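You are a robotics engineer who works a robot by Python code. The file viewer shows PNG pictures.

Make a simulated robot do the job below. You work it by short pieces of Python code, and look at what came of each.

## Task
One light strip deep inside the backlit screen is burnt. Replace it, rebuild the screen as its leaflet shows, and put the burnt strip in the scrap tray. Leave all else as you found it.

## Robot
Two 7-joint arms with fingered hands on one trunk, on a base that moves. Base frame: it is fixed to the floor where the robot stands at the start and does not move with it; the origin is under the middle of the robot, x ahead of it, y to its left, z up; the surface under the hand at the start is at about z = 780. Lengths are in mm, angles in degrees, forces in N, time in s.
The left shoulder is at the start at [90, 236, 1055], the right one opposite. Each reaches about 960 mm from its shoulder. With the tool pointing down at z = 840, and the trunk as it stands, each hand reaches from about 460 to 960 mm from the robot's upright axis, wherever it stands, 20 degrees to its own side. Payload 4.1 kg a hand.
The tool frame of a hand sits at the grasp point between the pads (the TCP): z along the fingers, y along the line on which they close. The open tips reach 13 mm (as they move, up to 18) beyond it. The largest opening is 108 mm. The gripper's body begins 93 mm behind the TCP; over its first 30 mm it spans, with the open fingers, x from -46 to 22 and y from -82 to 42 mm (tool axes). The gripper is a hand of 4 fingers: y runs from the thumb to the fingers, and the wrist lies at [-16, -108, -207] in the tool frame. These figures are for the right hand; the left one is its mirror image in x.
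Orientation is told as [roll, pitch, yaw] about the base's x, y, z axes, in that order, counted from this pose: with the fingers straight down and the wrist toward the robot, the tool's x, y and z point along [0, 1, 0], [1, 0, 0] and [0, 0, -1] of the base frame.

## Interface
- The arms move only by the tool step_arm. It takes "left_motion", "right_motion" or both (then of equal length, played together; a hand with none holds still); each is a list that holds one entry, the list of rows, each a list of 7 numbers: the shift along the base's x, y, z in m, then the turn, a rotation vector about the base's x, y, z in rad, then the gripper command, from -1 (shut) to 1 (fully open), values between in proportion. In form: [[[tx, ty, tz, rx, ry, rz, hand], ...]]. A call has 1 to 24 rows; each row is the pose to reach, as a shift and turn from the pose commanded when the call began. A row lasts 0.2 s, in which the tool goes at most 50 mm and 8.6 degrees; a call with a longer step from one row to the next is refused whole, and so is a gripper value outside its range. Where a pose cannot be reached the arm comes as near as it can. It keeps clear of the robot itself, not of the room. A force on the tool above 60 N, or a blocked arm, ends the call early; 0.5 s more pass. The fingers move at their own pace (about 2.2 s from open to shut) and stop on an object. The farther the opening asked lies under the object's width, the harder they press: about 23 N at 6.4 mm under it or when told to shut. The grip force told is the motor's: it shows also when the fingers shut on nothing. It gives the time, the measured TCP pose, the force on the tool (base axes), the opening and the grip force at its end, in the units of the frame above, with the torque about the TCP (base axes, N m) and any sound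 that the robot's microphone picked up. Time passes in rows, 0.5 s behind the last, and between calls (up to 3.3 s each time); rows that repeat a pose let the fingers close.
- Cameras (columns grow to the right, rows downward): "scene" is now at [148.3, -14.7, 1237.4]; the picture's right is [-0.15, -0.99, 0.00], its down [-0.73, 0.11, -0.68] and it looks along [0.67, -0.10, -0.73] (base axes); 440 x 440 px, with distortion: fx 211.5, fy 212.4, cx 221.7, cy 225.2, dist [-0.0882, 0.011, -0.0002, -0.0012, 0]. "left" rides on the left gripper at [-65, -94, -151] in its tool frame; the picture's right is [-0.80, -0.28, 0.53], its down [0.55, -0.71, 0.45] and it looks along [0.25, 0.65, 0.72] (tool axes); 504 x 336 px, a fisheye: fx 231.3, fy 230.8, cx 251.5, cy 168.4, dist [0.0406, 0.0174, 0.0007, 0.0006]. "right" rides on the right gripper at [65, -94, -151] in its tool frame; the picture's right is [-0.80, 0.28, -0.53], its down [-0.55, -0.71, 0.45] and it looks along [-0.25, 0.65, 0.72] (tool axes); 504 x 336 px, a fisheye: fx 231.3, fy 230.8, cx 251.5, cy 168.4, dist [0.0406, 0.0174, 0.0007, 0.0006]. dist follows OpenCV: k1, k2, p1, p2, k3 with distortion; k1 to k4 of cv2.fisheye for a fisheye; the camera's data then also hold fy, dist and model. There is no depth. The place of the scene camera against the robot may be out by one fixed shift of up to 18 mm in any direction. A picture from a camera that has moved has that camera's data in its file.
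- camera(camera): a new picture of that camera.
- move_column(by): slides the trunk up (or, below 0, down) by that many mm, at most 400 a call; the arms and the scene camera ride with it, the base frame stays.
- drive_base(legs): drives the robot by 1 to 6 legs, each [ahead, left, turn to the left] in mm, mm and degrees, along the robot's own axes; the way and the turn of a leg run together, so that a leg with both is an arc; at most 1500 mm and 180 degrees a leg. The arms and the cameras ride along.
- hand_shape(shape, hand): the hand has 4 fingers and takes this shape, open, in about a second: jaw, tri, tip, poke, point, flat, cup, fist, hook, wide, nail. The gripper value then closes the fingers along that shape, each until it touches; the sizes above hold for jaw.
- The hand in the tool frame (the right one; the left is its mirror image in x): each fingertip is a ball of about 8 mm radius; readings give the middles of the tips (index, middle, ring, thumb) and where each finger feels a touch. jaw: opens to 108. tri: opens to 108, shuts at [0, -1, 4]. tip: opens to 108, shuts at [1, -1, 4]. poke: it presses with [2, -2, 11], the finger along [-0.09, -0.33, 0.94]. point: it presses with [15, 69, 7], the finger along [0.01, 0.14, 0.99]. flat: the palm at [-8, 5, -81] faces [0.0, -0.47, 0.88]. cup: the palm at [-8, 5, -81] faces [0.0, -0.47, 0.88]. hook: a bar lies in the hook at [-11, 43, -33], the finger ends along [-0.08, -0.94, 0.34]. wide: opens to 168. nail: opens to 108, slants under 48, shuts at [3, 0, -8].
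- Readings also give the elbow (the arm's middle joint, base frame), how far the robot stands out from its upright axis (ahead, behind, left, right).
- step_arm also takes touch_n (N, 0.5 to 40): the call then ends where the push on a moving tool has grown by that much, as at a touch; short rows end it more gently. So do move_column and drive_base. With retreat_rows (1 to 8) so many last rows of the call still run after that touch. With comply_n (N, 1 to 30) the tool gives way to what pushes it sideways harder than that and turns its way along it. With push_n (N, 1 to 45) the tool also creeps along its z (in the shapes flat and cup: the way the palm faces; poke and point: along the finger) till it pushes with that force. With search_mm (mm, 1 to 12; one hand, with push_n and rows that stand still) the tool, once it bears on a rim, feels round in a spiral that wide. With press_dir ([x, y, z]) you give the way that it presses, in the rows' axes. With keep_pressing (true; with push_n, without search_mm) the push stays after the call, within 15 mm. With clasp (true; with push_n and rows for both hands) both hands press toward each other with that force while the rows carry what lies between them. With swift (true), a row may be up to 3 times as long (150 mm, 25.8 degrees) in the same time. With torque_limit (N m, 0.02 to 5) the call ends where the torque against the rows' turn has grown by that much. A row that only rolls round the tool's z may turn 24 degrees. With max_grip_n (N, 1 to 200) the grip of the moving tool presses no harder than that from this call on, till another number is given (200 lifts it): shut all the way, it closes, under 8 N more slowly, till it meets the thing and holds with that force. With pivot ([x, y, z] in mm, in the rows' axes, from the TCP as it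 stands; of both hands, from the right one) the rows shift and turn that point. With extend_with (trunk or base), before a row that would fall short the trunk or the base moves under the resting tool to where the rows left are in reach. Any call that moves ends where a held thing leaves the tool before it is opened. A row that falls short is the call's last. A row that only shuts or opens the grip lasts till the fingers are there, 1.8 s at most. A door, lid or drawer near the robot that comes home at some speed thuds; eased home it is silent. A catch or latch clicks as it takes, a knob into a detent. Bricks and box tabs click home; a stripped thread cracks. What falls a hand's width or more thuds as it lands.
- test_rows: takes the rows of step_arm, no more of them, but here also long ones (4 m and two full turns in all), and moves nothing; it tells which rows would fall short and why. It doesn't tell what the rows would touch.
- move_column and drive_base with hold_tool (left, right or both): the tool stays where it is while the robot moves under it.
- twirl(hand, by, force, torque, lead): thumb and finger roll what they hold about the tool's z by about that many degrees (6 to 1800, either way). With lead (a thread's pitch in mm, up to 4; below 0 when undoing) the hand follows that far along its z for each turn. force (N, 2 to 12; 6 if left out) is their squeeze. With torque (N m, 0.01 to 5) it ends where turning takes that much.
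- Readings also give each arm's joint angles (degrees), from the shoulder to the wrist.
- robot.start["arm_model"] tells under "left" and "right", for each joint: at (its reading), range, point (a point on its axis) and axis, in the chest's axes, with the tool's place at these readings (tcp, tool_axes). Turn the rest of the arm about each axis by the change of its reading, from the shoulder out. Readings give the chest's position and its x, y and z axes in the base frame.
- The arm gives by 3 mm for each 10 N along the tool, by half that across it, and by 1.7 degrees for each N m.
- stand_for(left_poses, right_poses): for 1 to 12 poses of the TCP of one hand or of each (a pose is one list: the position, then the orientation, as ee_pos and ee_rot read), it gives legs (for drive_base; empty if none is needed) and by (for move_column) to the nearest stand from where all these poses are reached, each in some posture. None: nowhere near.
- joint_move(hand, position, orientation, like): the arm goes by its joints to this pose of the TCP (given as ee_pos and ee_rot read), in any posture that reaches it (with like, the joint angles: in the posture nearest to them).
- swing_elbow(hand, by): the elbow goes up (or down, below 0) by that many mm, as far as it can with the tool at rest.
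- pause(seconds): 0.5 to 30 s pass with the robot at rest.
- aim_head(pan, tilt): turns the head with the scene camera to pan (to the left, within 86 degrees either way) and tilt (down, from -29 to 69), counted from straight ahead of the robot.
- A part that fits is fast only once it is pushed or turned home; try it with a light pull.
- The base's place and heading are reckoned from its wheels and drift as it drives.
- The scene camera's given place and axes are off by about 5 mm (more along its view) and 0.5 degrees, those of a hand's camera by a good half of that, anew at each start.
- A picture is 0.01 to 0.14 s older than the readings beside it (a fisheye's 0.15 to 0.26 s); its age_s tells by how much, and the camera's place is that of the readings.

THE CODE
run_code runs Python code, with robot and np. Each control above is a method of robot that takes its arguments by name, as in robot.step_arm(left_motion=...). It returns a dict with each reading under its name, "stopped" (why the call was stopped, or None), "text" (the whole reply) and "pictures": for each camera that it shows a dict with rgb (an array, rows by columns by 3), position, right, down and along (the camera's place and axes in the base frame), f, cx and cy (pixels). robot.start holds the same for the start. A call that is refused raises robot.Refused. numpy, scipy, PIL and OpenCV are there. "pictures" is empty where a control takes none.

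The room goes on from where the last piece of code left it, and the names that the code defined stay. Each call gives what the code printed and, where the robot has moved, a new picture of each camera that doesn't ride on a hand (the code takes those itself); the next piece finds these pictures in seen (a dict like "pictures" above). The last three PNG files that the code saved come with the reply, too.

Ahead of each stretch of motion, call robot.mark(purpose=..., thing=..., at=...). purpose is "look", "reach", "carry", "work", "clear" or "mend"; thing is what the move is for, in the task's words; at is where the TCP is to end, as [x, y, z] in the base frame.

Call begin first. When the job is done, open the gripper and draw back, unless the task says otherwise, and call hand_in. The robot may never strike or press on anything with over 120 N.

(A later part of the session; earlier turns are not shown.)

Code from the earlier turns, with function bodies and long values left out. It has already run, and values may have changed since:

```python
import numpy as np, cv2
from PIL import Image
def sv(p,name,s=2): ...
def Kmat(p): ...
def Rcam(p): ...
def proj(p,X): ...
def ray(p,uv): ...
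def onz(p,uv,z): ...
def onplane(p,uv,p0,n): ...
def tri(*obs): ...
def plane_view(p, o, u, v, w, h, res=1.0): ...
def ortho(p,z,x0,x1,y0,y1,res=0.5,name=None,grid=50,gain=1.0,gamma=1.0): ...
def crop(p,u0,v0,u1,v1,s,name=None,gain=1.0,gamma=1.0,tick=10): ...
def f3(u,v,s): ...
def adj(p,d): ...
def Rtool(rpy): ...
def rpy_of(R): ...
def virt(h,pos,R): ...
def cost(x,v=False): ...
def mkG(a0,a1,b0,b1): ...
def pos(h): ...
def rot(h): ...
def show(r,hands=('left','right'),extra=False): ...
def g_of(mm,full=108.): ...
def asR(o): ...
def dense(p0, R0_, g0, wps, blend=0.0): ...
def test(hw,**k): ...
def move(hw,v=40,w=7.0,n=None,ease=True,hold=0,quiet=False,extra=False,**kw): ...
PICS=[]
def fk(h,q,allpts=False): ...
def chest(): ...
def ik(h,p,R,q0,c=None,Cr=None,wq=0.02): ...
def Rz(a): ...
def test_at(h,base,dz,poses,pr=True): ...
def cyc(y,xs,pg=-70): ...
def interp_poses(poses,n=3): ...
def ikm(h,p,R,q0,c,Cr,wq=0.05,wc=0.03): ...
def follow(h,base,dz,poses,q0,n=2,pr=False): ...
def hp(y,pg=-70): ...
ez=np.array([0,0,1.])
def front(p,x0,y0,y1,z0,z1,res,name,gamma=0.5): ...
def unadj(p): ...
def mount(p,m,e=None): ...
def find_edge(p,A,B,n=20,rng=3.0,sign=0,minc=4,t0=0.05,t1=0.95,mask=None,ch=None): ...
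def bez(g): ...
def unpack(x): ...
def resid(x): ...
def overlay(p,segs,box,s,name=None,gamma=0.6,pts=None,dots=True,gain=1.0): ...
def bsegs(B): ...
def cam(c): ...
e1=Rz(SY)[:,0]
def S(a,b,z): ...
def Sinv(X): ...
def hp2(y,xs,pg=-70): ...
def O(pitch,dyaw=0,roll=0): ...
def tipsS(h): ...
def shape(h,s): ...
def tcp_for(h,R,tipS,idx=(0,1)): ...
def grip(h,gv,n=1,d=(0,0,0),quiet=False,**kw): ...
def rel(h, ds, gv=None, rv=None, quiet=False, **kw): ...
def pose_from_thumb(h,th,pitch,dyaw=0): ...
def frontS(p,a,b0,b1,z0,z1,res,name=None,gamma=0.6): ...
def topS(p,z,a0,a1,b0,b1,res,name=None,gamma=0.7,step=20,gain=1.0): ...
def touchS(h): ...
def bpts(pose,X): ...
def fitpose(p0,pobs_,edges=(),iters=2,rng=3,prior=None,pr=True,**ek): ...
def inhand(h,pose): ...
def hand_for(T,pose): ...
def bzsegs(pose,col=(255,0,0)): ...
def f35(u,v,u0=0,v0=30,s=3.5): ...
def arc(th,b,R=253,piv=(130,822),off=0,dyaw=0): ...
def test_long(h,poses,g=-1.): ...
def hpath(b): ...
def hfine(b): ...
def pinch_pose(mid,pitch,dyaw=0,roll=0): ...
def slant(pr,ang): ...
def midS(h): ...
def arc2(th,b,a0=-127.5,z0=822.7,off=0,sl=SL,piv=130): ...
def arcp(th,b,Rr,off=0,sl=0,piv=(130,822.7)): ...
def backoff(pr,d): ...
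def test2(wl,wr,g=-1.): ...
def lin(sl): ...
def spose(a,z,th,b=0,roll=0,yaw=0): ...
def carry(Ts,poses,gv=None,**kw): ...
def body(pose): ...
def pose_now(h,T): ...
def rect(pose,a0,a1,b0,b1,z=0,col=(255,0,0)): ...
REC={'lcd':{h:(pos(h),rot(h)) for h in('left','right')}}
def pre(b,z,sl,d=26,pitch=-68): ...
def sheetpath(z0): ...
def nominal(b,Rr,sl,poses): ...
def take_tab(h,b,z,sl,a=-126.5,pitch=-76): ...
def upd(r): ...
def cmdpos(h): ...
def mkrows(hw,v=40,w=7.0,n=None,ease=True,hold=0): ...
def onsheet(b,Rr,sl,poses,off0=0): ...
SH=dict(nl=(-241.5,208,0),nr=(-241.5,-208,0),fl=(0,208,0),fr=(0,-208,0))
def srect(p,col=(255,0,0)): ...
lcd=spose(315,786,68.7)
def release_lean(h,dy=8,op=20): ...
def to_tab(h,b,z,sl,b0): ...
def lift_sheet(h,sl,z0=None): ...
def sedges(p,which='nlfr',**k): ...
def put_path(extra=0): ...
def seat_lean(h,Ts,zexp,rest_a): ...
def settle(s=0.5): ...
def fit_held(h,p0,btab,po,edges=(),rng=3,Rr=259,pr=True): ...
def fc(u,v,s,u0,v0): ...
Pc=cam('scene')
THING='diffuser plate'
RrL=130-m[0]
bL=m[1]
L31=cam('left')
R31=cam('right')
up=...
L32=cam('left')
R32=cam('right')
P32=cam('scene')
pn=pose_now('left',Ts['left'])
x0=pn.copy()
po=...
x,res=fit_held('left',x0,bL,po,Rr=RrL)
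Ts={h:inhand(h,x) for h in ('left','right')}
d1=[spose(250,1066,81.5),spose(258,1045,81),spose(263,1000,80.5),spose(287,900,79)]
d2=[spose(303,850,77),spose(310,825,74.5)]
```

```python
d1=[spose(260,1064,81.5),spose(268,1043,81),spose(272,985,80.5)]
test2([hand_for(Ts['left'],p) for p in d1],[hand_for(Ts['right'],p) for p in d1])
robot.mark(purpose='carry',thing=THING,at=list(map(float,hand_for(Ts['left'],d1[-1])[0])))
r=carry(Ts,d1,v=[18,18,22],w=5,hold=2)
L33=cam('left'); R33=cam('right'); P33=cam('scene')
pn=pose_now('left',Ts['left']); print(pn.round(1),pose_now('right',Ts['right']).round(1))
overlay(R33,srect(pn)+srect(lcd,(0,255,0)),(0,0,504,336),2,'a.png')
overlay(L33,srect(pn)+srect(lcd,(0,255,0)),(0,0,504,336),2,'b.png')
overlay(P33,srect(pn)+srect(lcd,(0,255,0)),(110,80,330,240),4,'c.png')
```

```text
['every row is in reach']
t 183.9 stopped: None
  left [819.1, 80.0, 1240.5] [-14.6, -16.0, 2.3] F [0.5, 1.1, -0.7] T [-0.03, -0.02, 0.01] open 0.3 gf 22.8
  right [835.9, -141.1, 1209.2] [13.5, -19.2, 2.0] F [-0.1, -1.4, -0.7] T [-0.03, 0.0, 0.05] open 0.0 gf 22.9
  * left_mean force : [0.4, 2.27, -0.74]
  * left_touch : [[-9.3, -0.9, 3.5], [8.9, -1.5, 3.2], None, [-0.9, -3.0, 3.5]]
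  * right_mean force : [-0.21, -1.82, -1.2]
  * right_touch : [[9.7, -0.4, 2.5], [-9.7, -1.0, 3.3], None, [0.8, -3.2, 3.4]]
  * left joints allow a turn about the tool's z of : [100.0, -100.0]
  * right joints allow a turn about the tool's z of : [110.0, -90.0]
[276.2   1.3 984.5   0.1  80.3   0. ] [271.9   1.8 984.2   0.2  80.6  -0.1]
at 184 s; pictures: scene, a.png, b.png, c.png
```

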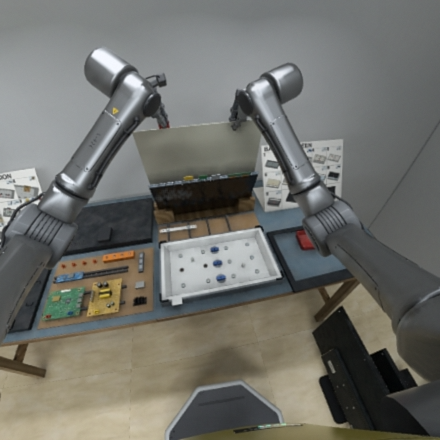

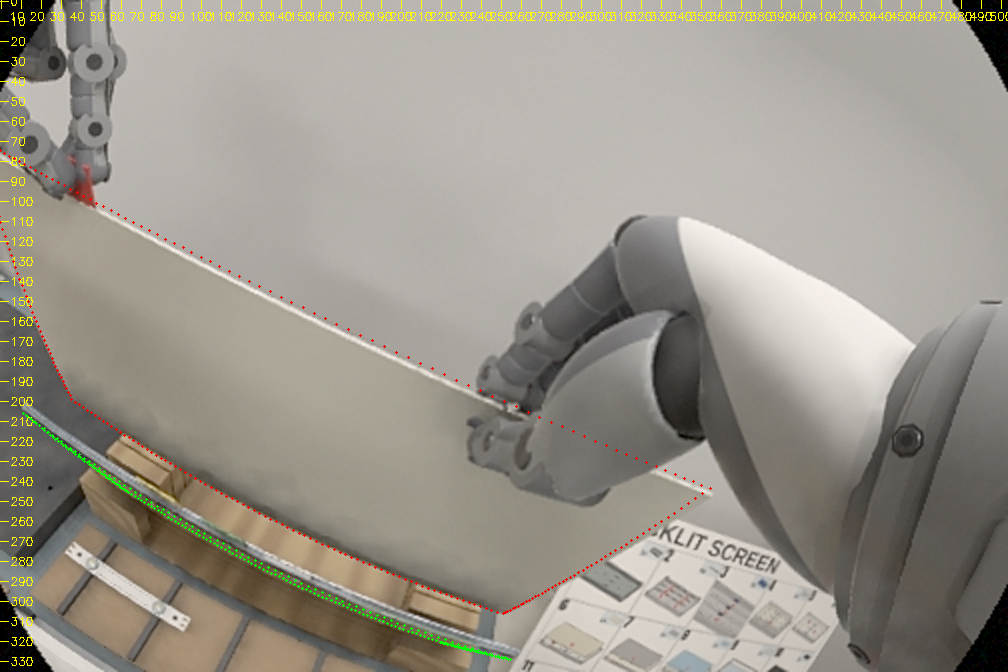

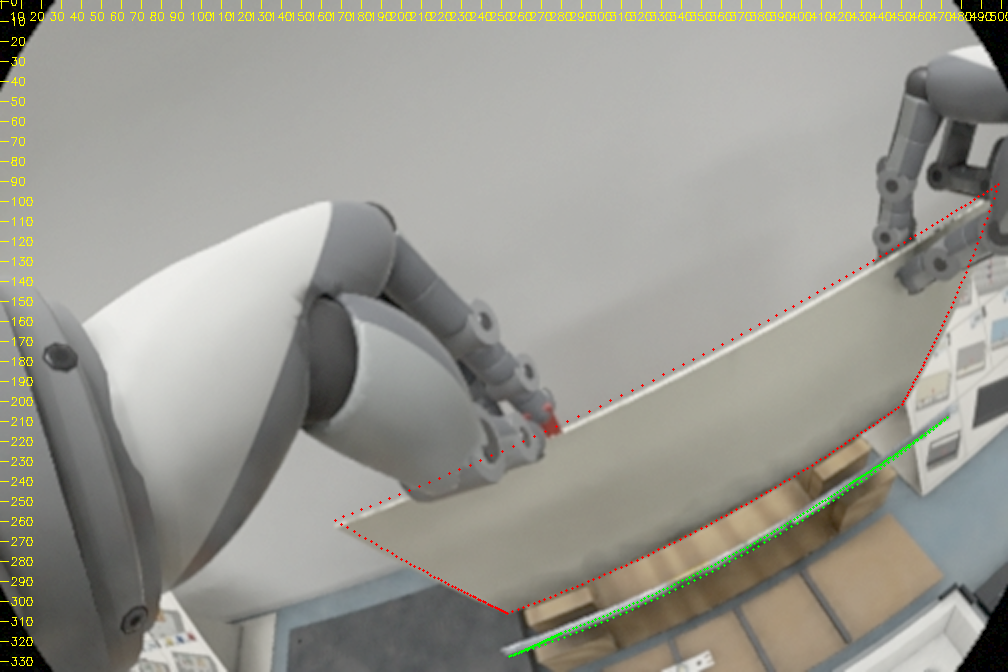

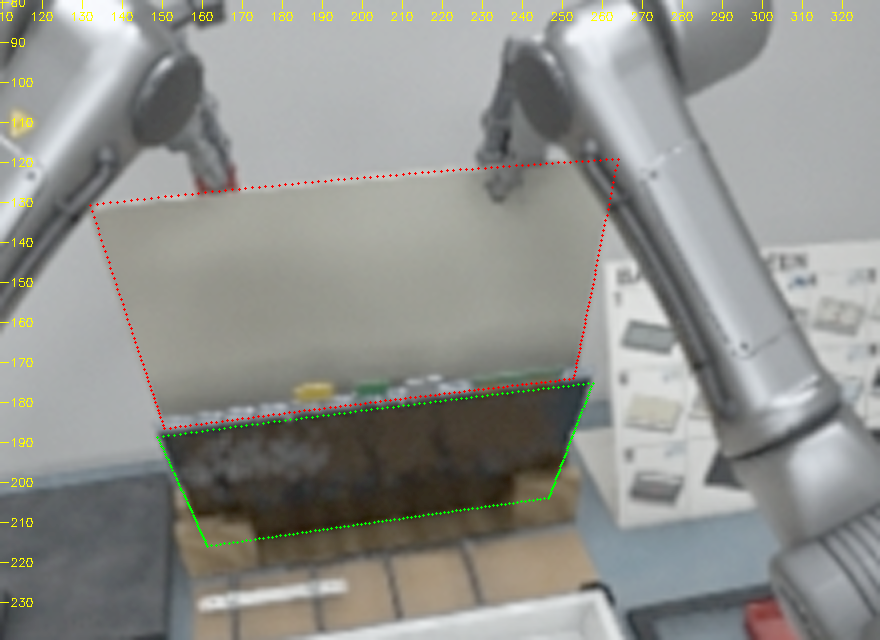

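```python
d2=[spose(289,900,79),spose(303,850,78),spose(309,826,77.3)]
robot.mark(purpose='carry',thing=THING,at=list(map(float,hand_for(Ts['left'],spose(313,805,77))[0])))
r=carry(Ts,d2,v=[28,20,10],w=5,hold=1)
print(pose_now('left',Ts['left']).round(1),pose_now('right',Ts['right']).round(1))
if r['stopped'] is None:
    r=carry(Ts,[spose(312,810,77),spose(314,790,77)],v=[5,3],ease=False,touch_n=2.2)
    print(pose_now('left',Ts['left']).round(1),pose_now('right',Ts['right']).round(1),midS('left'),midS('right'))
```

```text
t 186.6 stopped: None
  left [835.7, 81.0, 1078.1] [-14.7, -18.9, 2.3] F [-0.1, 2.0, -0.5] T [-0.07, 0.01, 0.04] open 0.3 gf 23.3
  right [858.3, -140.3, 1049.8] [12.9, -22.5, 2.4] F [0.1, -2.3, -0.8] T [-0.03, 0.0, 0.06] open 0.0 gf 22.8
  * left_touch : [[-9.5, -1.4, 3.8], [9.7, -2.0, 2.9], None, [-2.1, -2.9, 4.1]]
  * right_touch : [[9.3, -0.5, 3.0], [-11.8, -1.0, 3.4], None, [1.1, -2.7, 2.5]]
  * left joints allow a turn about the tool's z of : [100.0, -100.0]
  * right joints allow a turn about the tool's z of : [110.0, -90.0]
[305.6   0.6 825.   -0.1  77.4  -0. ] [306.8  -1.1 826.2  -0.4  77.3   0.1]
t 188.2 stopped: stopped in row 5 (right hand): the force on the tool changed by as much as was asked; the commanded pose now lies on the row's line, as far along as the tool got
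  left [840.1, 81.1, 1066.5] [-14.8, -19.1, 2.1] F [2.2, 1.8, -0.3] T [0.03, 0.02, 0.14] open 0.3 gf 23.5
  right [863.1, -139.9, 1032.1] [13.5, -22.8, 2.3] F [-2.2, -0.2, -2.2] T [-0.02, 0.06, 0.03] open 0.0 gf 22.7
  * left_touch : [[-10.5, -0.1, 4.2], [9.0, -3.3, 2.9], None, [-0.4, -2.6, 3.9]]
  * right_touch : [[9.9, -0.6, 2.6], [-7.6, -1.3, 2.9], None, [1.3, -2.9, 3.0]]
  * left joints allow a turn about the tool's z of : [100.0, -100.0]
  * right joints allow a turn about the tool's z of : [100.0, -80.0]
  * stopped in row 5 (right hand) : the force on the tool changed by as much as was asked; the commanded pose now lies on the row's line, as far along as the tool got
[310.4  -0.2 813.8  -0.2  77.2  -0.3] [312.6   1.3 809.8   0.1  77.    0.2] [ 251.13  112.45 1062.25] [ 261.44 -106.87 1027.77]
at 188 s; pictures: scene
```

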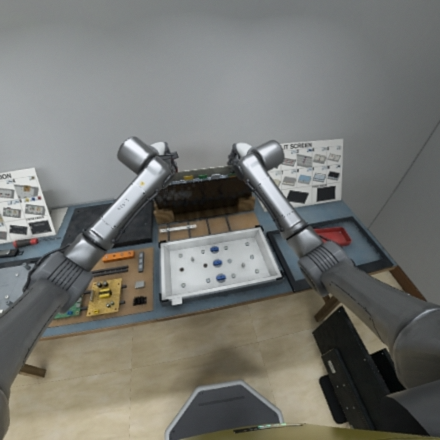

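```python
r=settle(); print(r['left_mean force'],r['right_mean force'])
print(pose_now('left',Ts['left']).round(1),pose_now('right',Ts['right']).round(1))
L34=cam('left'); R34=cam('right')
pn=(pose_now('left',Ts['left'])+pose_now('right',Ts['right']))/2
overlay(R34,srect(pn)+srect(lcd,(0,255,0)),(0,0,504,336),2,'a.png')
overlay(L34,srect(pn)+srect(lcd,(0,255,0)),(0,0,504,336),2,'b.png')
```

```text
[1.69, 1.57, -0.19] [-2.01, -1.37, -1.58]
[311.8  -1.9 813.1  -0.2  77.2  -0.3] [313.9   0.5 810.1   0.   76.8   0.1]
at 189 s; pictures: scene, a.png, b.png
```

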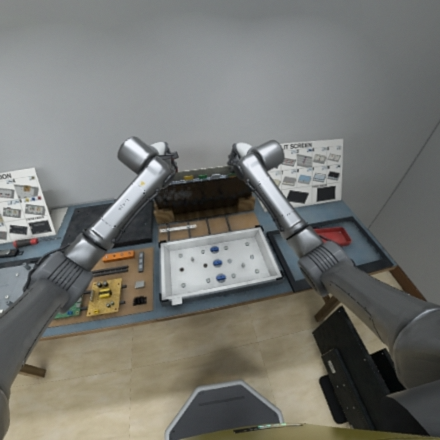

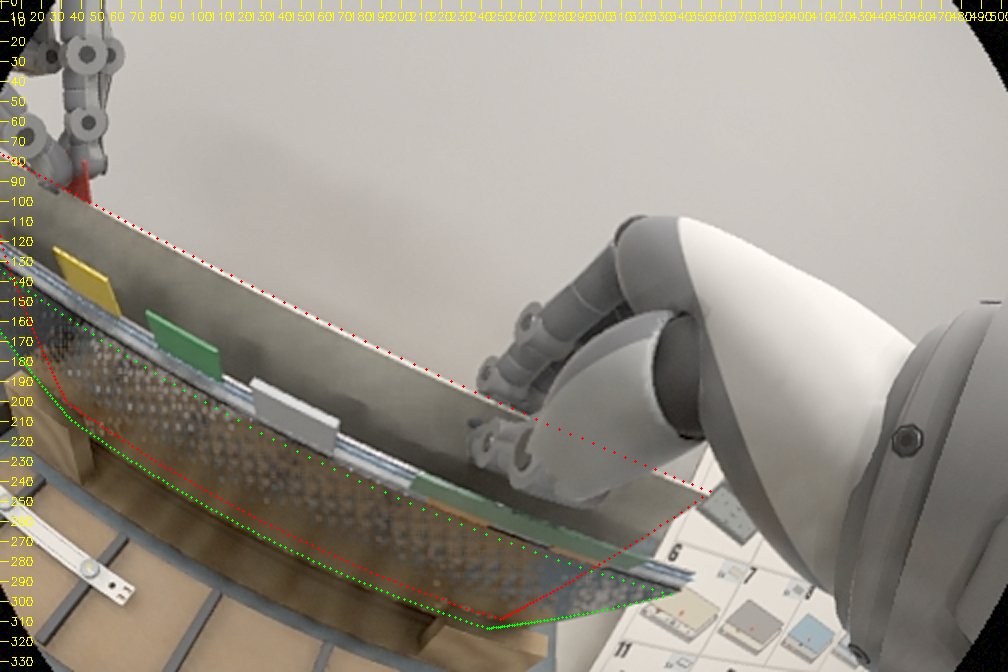

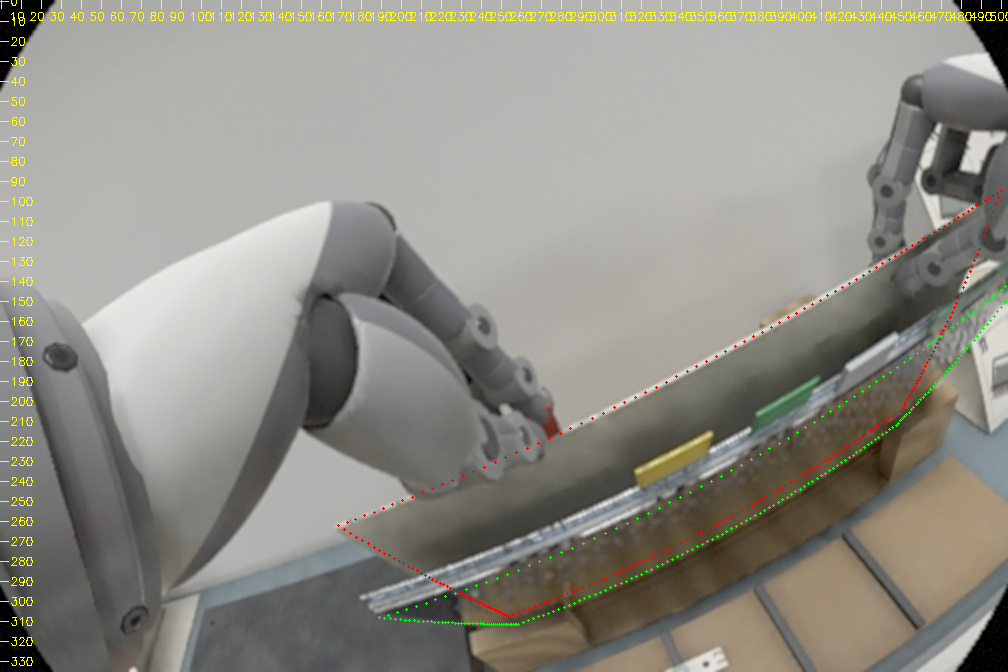

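```python
dn=-np.sin(np.radians(77))*ez+np.cos(np.radians(77))*e1
rows=lambda h,ds:[[[*map(float,d*dn/1000),0,0,0,-1.] for d in ds]]
ds=[2,4,6,8,10,12,14,16]
r=upd(robot.step_arm(left_motion=rows('left',ds),right_motion=rows('right',ds),touch_n=2.5)); show(r)
r=settle(); print(r['left_mean force'],r['right_mean force'])
print(pose_now('left',Ts['left']).round(1),pose_now('right',Ts['right']).round(1),midS('left'),midS('right'))
```

```text
t 189.7 stopped: stopped in row 3 (right hand): the force on the tool changed by as much as was asked; the commanded pose now lies on the row's line, as far along as the tool got
  left [841.1, 80.6, 1064.8] [-14.8, -19.1, 2.1] F [1.5, 1.1, -1.4] T [0.04, 0.03, 0.13] open 0.3 gf 23.1
  right [864.3, -141.0, 1033.0] [13.4, -23.0, 2.3] F [-2.3, -1.7, -0.7] T [-0.04, 0.06, 0.01] open 0.0 gf 22.8
  * left_touch : [[-12.0, -0.2, 4.4], [8.7, -1.9, 2.8], None, [-0.8, -3.7, 3.3]]
  * right_touch : [[9.2, -1.0, 3.0], [-11.4, -0.4, 2.4], None, [1.4, -3.5, 2.9]]
  * left joints allow a turn about the tool's z of : [100.0, -100.0]
  * right joints allow a turn about the tool's z of : [110.0, -80.0]
  * stopped in row 3 (right hand) : the force on the tool changed by as much as was asked; the commanded pose now lies on the row's line, as far along as the tool got
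[1.96, 1.51, -0.98] [-1.76, -1.86, -1.17]
[311.4  -0.5 812.4  -0.2  77.2  -0.3] [314.7  -0.5 810.9   0.   76.8   0.2] [ 252.05  111.85 1060.79] [ 261.96 -107.84 1029.54]
at 190 s; pictures: scene
```

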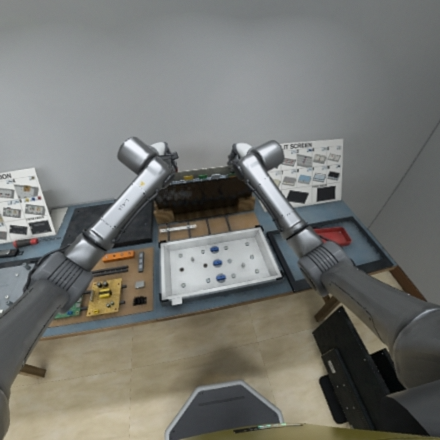

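```python
REC['diff']={h:(pos(h),rot(h)) for h in ('left','right')}
p,R=pos('right'),rot('right')
tgt=backoff((p+2*R[:,1],R),48)
robot.mark(purpose='clear',thing=THING,at=list(map(float,tgt[0])))
r=move({'left':[(pos('left')+2.5*dn,rot('left'))],'right':[(p+2.5*dn,R)]},v=2.5,ease=False,quiet=True); print(r['left_force'],r['right_force'])
r=move({'right':[(pos('right')+2*R[:,1],R,g_of(16))]},v=0.7,ease=False,hold=1,quiet=True); print(r['right_opening'],r.get('right_touch'),r['left_force'])
r=move({'right':[tgt]},v=20,hold=2)
print(pose_now('left',Ts['left']).round(1),midS('left'))
L35=cam('left'); R35=cam('right')
pn=pose_now('left',Ts['left'])
overlay(R35,srect(pn)+srect(lcd,(0,255,0)),(0,0,504,336),2,'a.png')
overlay(L35,srect(pn)+srect(lcd,(0,255,0)),(0,0,504,336),2,'b.png')
```

```text
[1.9, 1.5, -0.3] [-2.4, -2.0, -0.1]
14.5 None [0.5, -0.5, -1.4]
t 194.9 stopped: None
  right [848.9, -153.9, 1077.3] [13.4, -23.0, 2.2] F [0.4, -0.3, -0.5] T [-0.02, 0.0, 0.0] open 14.5 gf 0.0
  * left_mean force : [0.15, -0.28, -1.56]
  * left_touch : [[-10.6, -0.9, 4.4], [8.2, -2.0, 2.2], None, [-1.7, -3.1, 4.4]]
  * right_mean force : [-0.39, -0.02, -0.47]
  * right joints allow a turn about the tool's z of : [120.0, -90.0]
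[313.   -0.7 808.6  -0.2  77.2  -0.3] [ 253.55  111.82 1056.8 ]
at 195 s; pictures: scene, a.png, b.png
```

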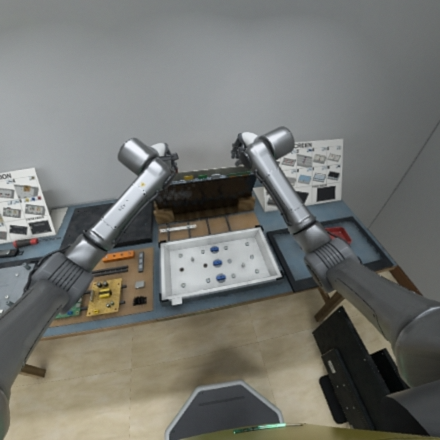

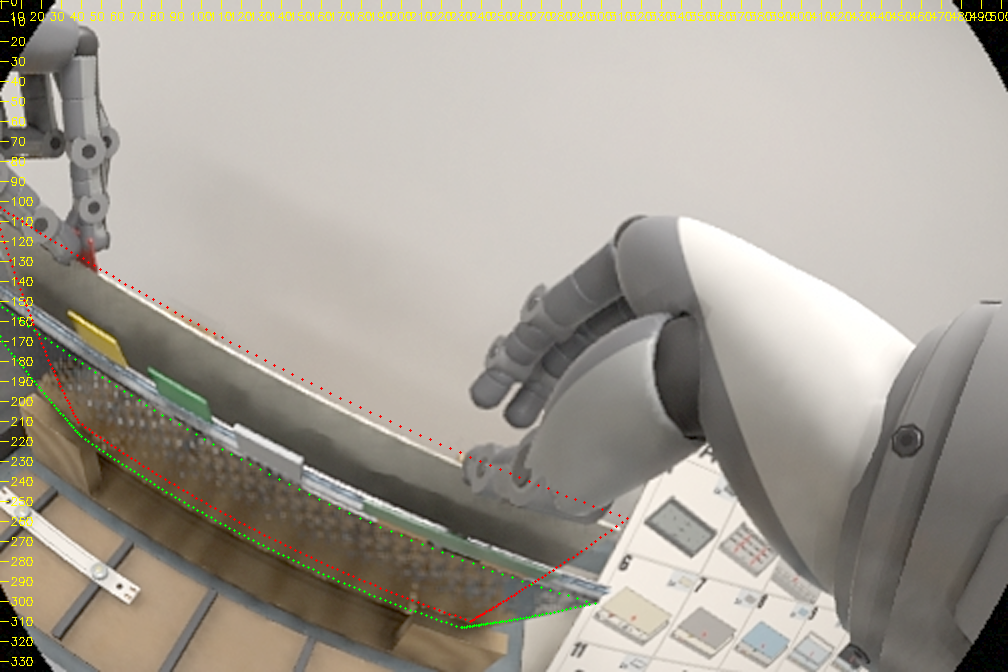

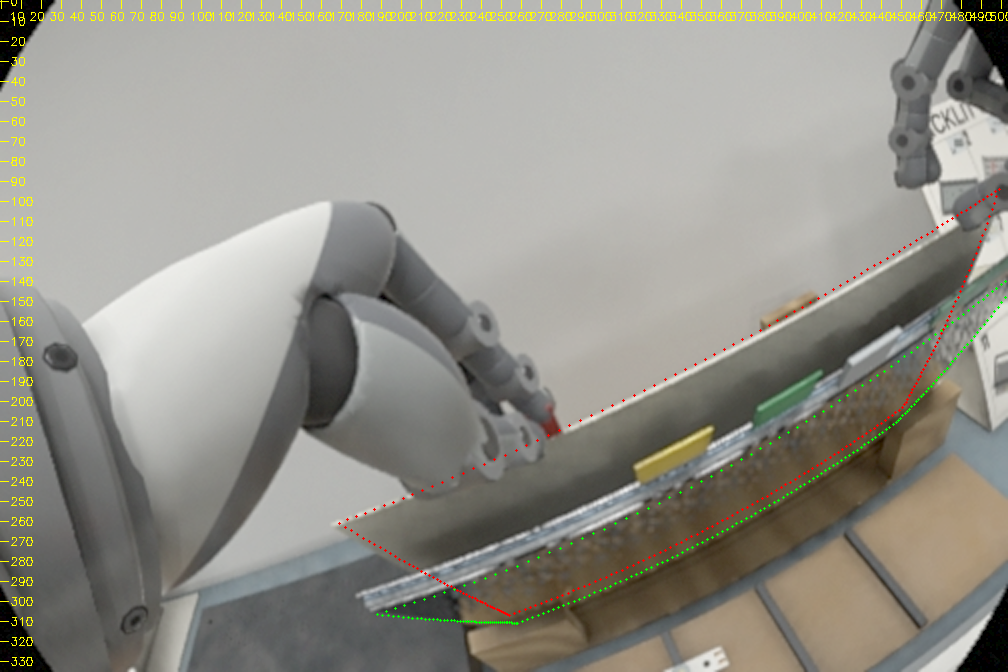

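```python
TL={'left':Ts['left']}
robot.mark(purpose='carry',thing=THING,at=list(map(float,hand_for(TL['left'],spose(314,802,70.5))[0])))
r=carry(TL,[spose(313,808,71.5),spose(316,794,70.3)],v=[7,3],ease=False,touch_n=2.2)
print(pose_now('left',TL['left']).round(1),midS('left'))
r=settle(); print(r['left_mean force'])
L36=cam('left'); R36=cam('right'); P36=cam('scene')
pn=pose_now('left',Ts['left'])
overlay(R36,srect(pn),(0,0,504,336),2,'a.png')
overlay(L36,srect(pn),(0,0,504,336),2,'b.png')
topS(P32,790,-130,145,-225,225,0.45,'c.png',gamma=1.6)
```

```text
t 196.2 stopped: stopped in row 3 (left hand): the force on the tool changed by as much as was asked; the commanded pose now lies on the row's line, as far along as the tool got
  left [832.4, 79.8, 1058.3] [-14.5, -21.9, 2.1] F [-0.4, 0.6, -1.0] T [0.04, 0.07, 0.14] open 0.3 gf 23.1
  * left_touch : [[-11.0, -0.2, 3.5], [7.4, -1.9, 2.5], None, [-0.9, -3.1, 3.6]]
  * left joints allow a turn about the tool's z of : [110.0, -110.0]
  * stopped in row 3 (left hand) : the force on the tool changed by as much as was asked; the commanded pose now lies on the row's line, as far along as the tool got
[315.2  -0.  808.3   0.1  74.4  -0.2] [ 243.43  111.45 1053.76]
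[0.07, 0.45, -0.94]
at 197 s; pictures: scene, a.png, b.png, c.png
```

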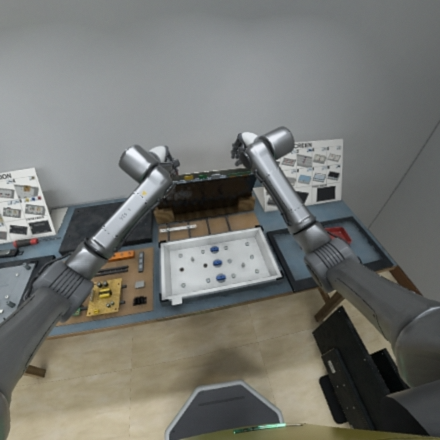

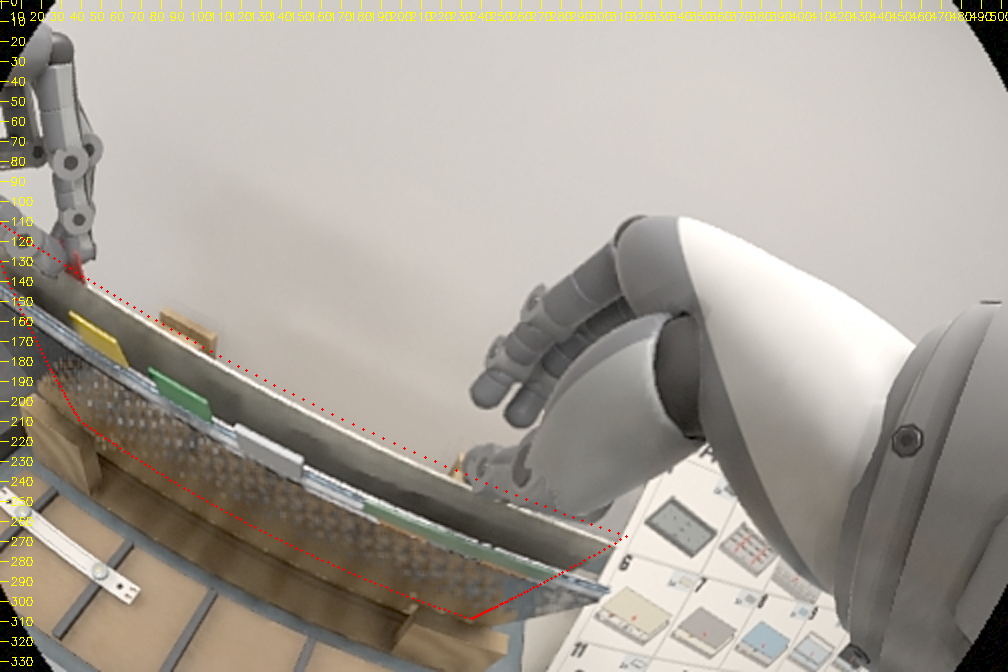

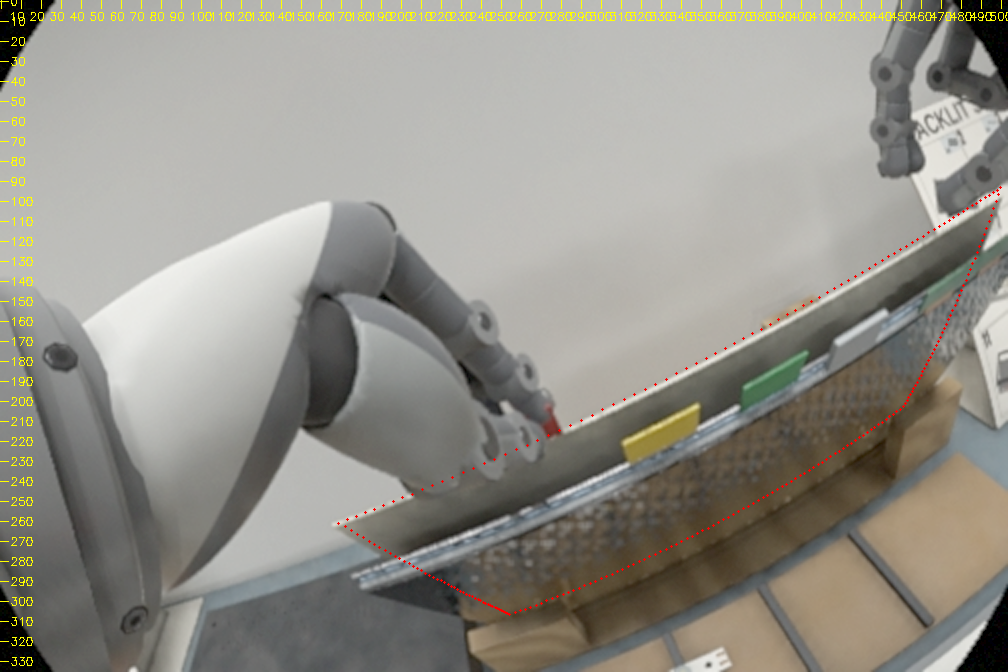

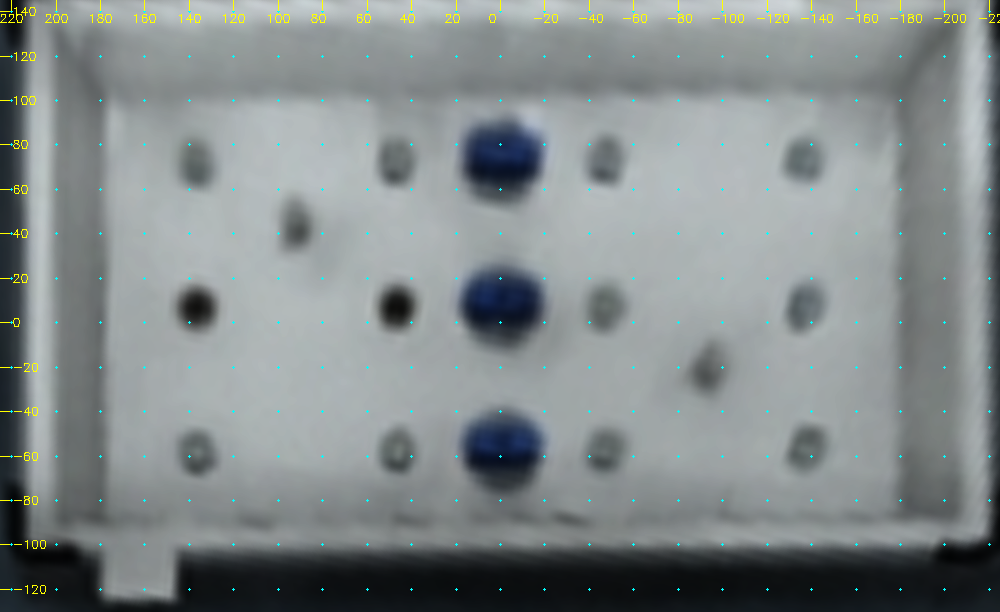

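```python
r=move({'left':[slant(pinch_pose((233,111.3,1049.5),-23,-1),-14.3)]},v=4,ease=True,hold=2)
print(midS('left'))
REC['diffL']=(pos('left'),rot('left'))
robot.mark(purpose='clear',thing=THING,at=list(map(float,pos('left'))))
r=release_lean('left',dy=7,op=20)
settle()
L37=cam('left'); R37=cam('right')
sv(R37,'a.png',2); sv(L37,'b.png',2)
```

```text
t 198.6 stopped: None
  left [819.9, 79.1, 1054.3] [-14.3, -23.3, 2.6] F [-0.7, 1.1, 1.0] T [0.03, -0.02, 0.14] open 0.3 gf 23.3
  * left_mean force : [-0.61, 1.47, 0.22]
  * left_touch : [[-11.0, -1.3, 4.1], [8.0, -2.6, 2.8], None, [-0.4, -3.6, 3.9]]
  * right_mean force : [-0.03, 0.06, -0.01]
  * left joints allow a turn about the tool's z of : [60.0, -130.0]
[ 231.05  111.01 1049.94]
released 20.1 None [ 226.1  113.  1046.7]
at 201 s; pictures: scene, a.png, b.png
```

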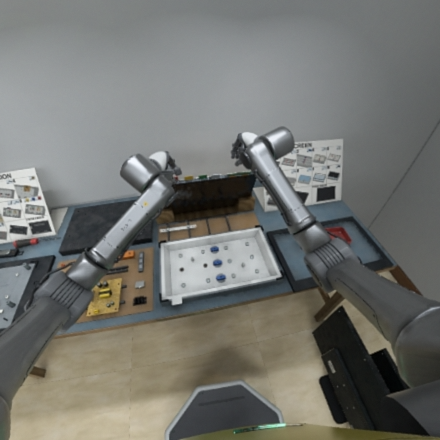

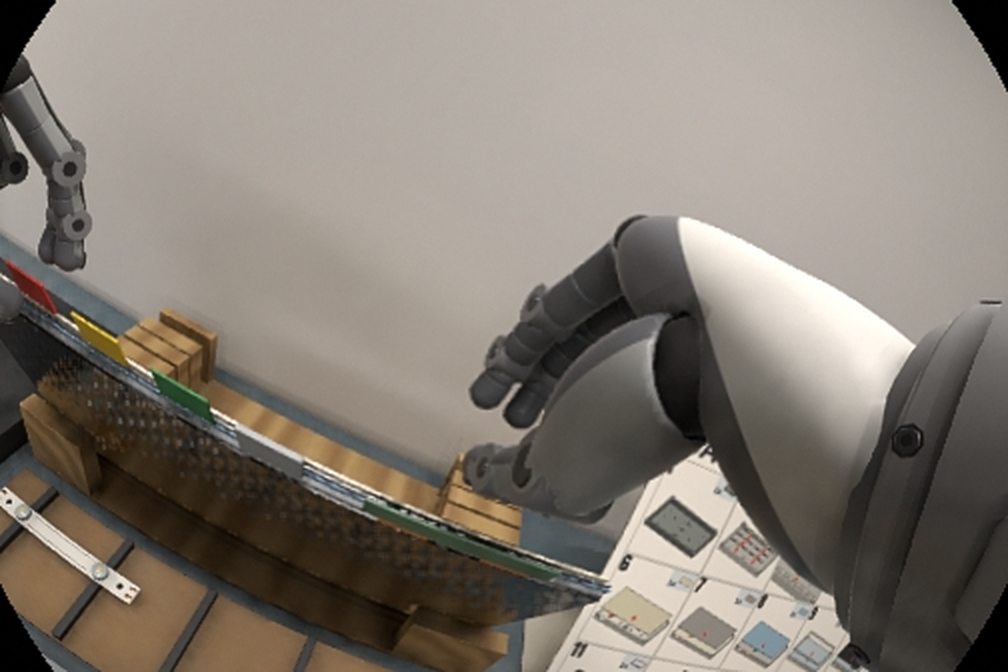

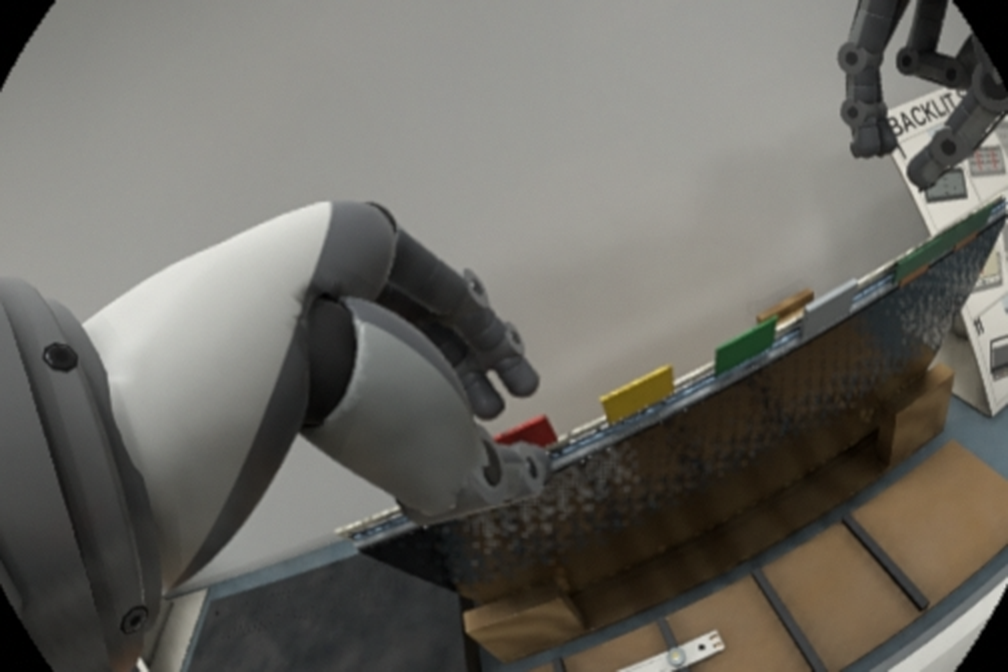

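```python
crop(R31,60,200,200,300,7,'a.png',gamma=0.7)
crop(L31,290,220,400,300,9,'b.png',gamma=0.7)
crop(P32,170,235,270,295,10,'c.png',gamma=1.8)
print([ (i,c) for i,(c,p) in enumerate(PICS)][-5:], len(PICS))
```

```text
[(111, 'left'), (112, 'right'), (113, 'scene'), (114, 'left'), (115, 'right')] 116
at 201 s; pictures: a.png, b.png, c.png
```

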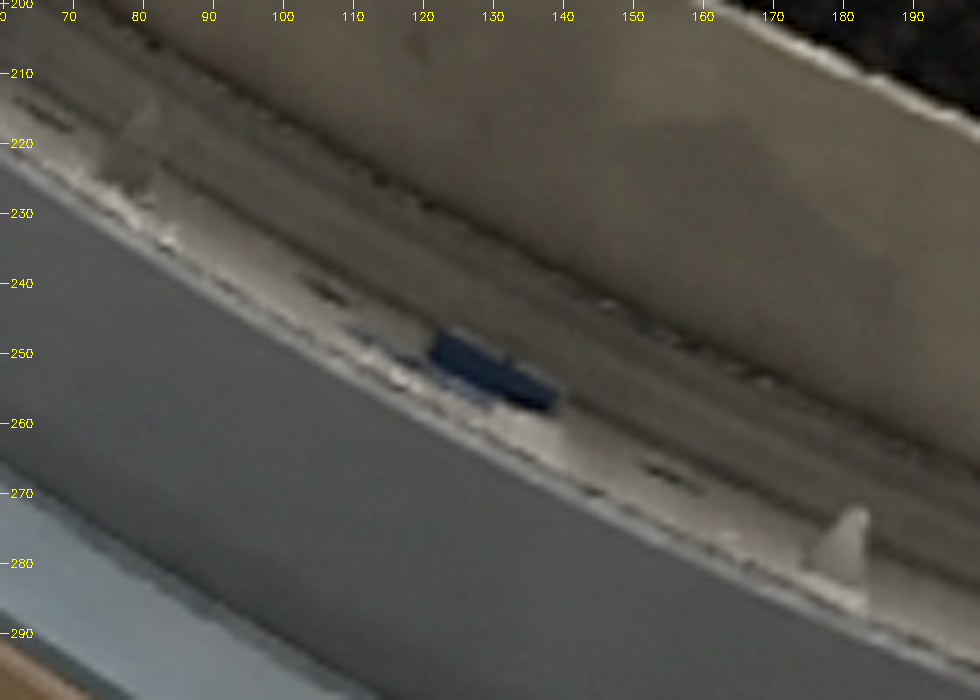

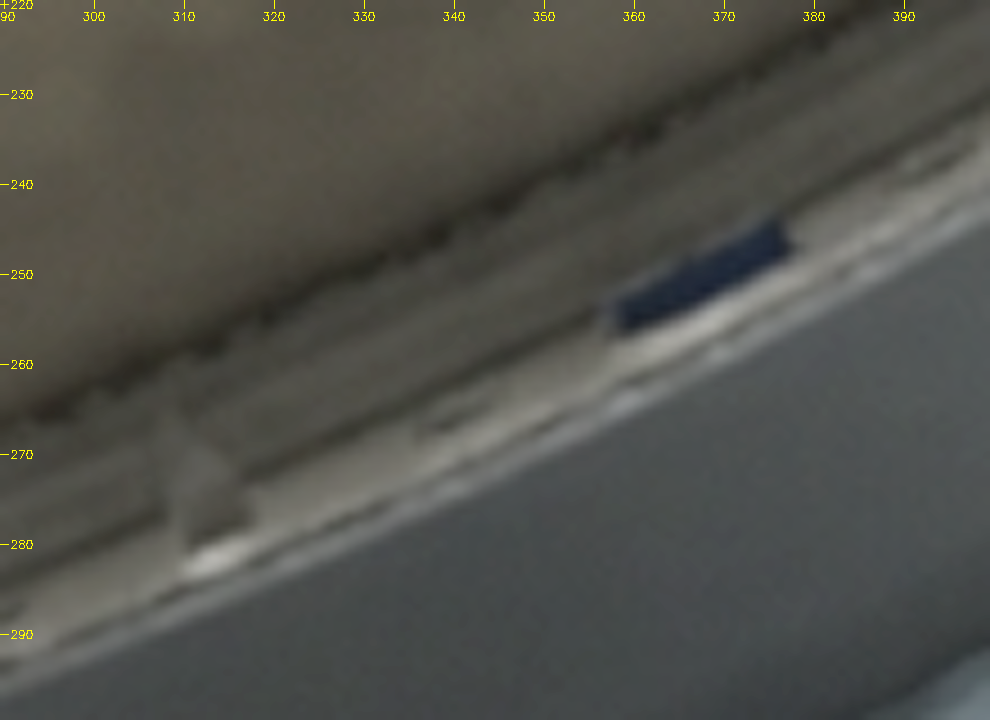

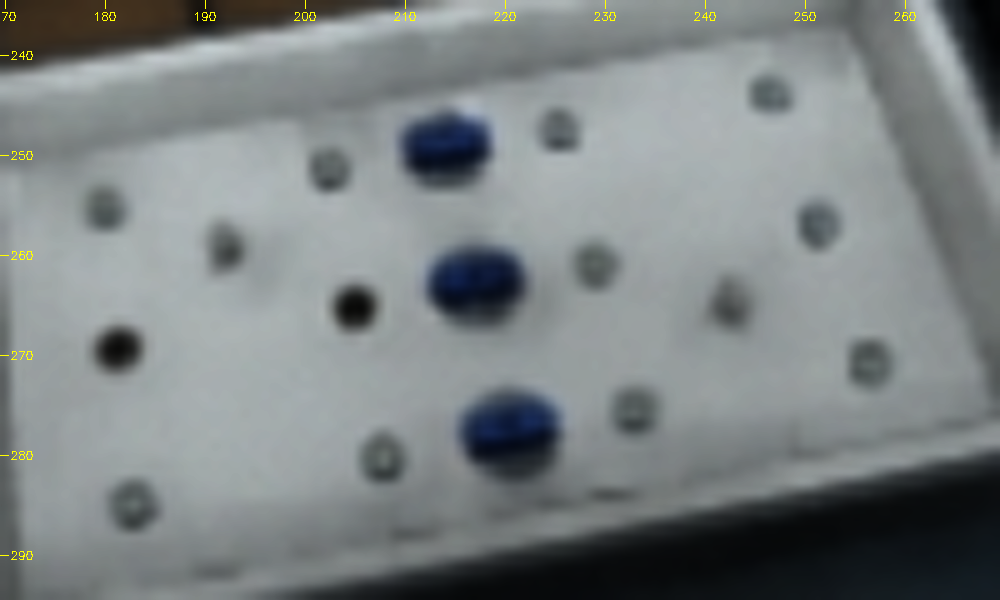

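```python
Xl,e_=tri((Pc,np.array([307,149.5])),(R37,np.array([338,262.])))   # rough only
X1=tri((Pc,np.array([273,164.])),(R37,np.array([341,262.])))
print(X1,Sinv(X1[0]))
v=ray(Pc,np.array([330,158.]))[0]; o=Pc['position']; 
tt=(Sinv(X1[0])[0]-Sinv(o)[0])/(v@e1); X5=o+tt*v; print(Sinv(X5))
c=[]
for i,(cn,p) in enumerate(PICS):
    uv=proj(p,X5); d=np.linalg.norm(X5-p['position'])
    if cn!='scene' and 10<uv[0]<494 and 10<uv[1]<326 and (X5-p['position'])@p['along']>0: c.append((d,i,cn,uv.round(0)))
c.sort(key=lambda k:k[0]); print(c[:12])
ims=[]
for d,i,cn,uv in c[:12]:
    u,v_=int(uv[0]),int(uv[1]); a=np.pad(PICS[i][1]['rgb'],((60,60),(60,60),(0,0)))[v_+60-35:v_+60+35,u+60-40:u+60+40]
    ims.append(cv2.resize(a,None,fx=4,fy=4,interpolation=cv2.INTER_CUBIC))
while len(ims)<12: ims.append(ims[0]*0)
Image.fromarray(np.vstack([np.hstack(ims[k:k+4]) for k in (0,4,8)])).save('a.png')
```

```text
(array([ 977.6, -357.1,  966.9]), [0.5, 0.5]) [ 363.02 -331.99  966.9 ]
[ 363.02 -632.74  971.03]
[(np.float64(309.15459656845144), 0, 'right', array([197., 100.])), (np.float64(390.9200521334849), 2, 'right', array([299., 134.])), (np.float64(497.58248732726486), 5, 'right', array([234., 233.])), (np.float64(629.986950289995), 108, 'right', array([458., 287.])), (np.float64(640.8216288538994), 110, 'right', array([438., 292.])), (np.float64(640.9838800274321), 115, 'right', array([438., 292.])), (np.float64(641.0656651561338), 112, 'right', array([438., 292.])), (np.float64(644.7975819084601), 54, 'right', array([460., 274.])), (np.float64(647.0337482734661), 52, 'right', array([459., 274.])), (np.float64(650.6901681687536), 56, 'right', array([459., 269.])), (np.float64(662.7445463358471), 38, 'right', array([385.,  59.])), (np.float64(666.1211287778076), 49, 'right', array([435.,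 301.]))]
at 201 s; pictures: a.png
```

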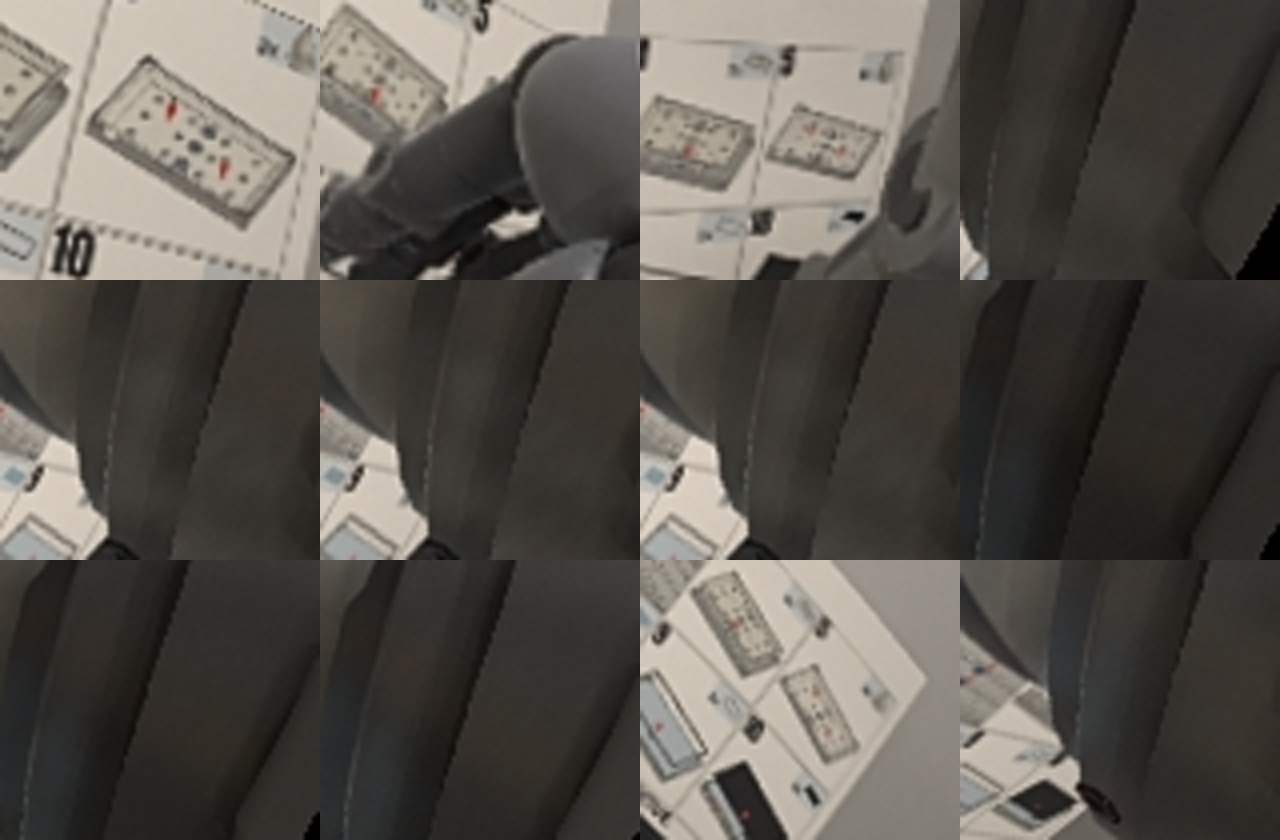

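```python
p=PICS[0][1]
crop(p,205,55,255,100,20,'a.png',tick=0)
crop(p,40,0,170,95,9,'b.png',tick=0)
sv(p,'c.png',2)
```

```text
at 201 s; pictures: a.png, b.png, c.png
```

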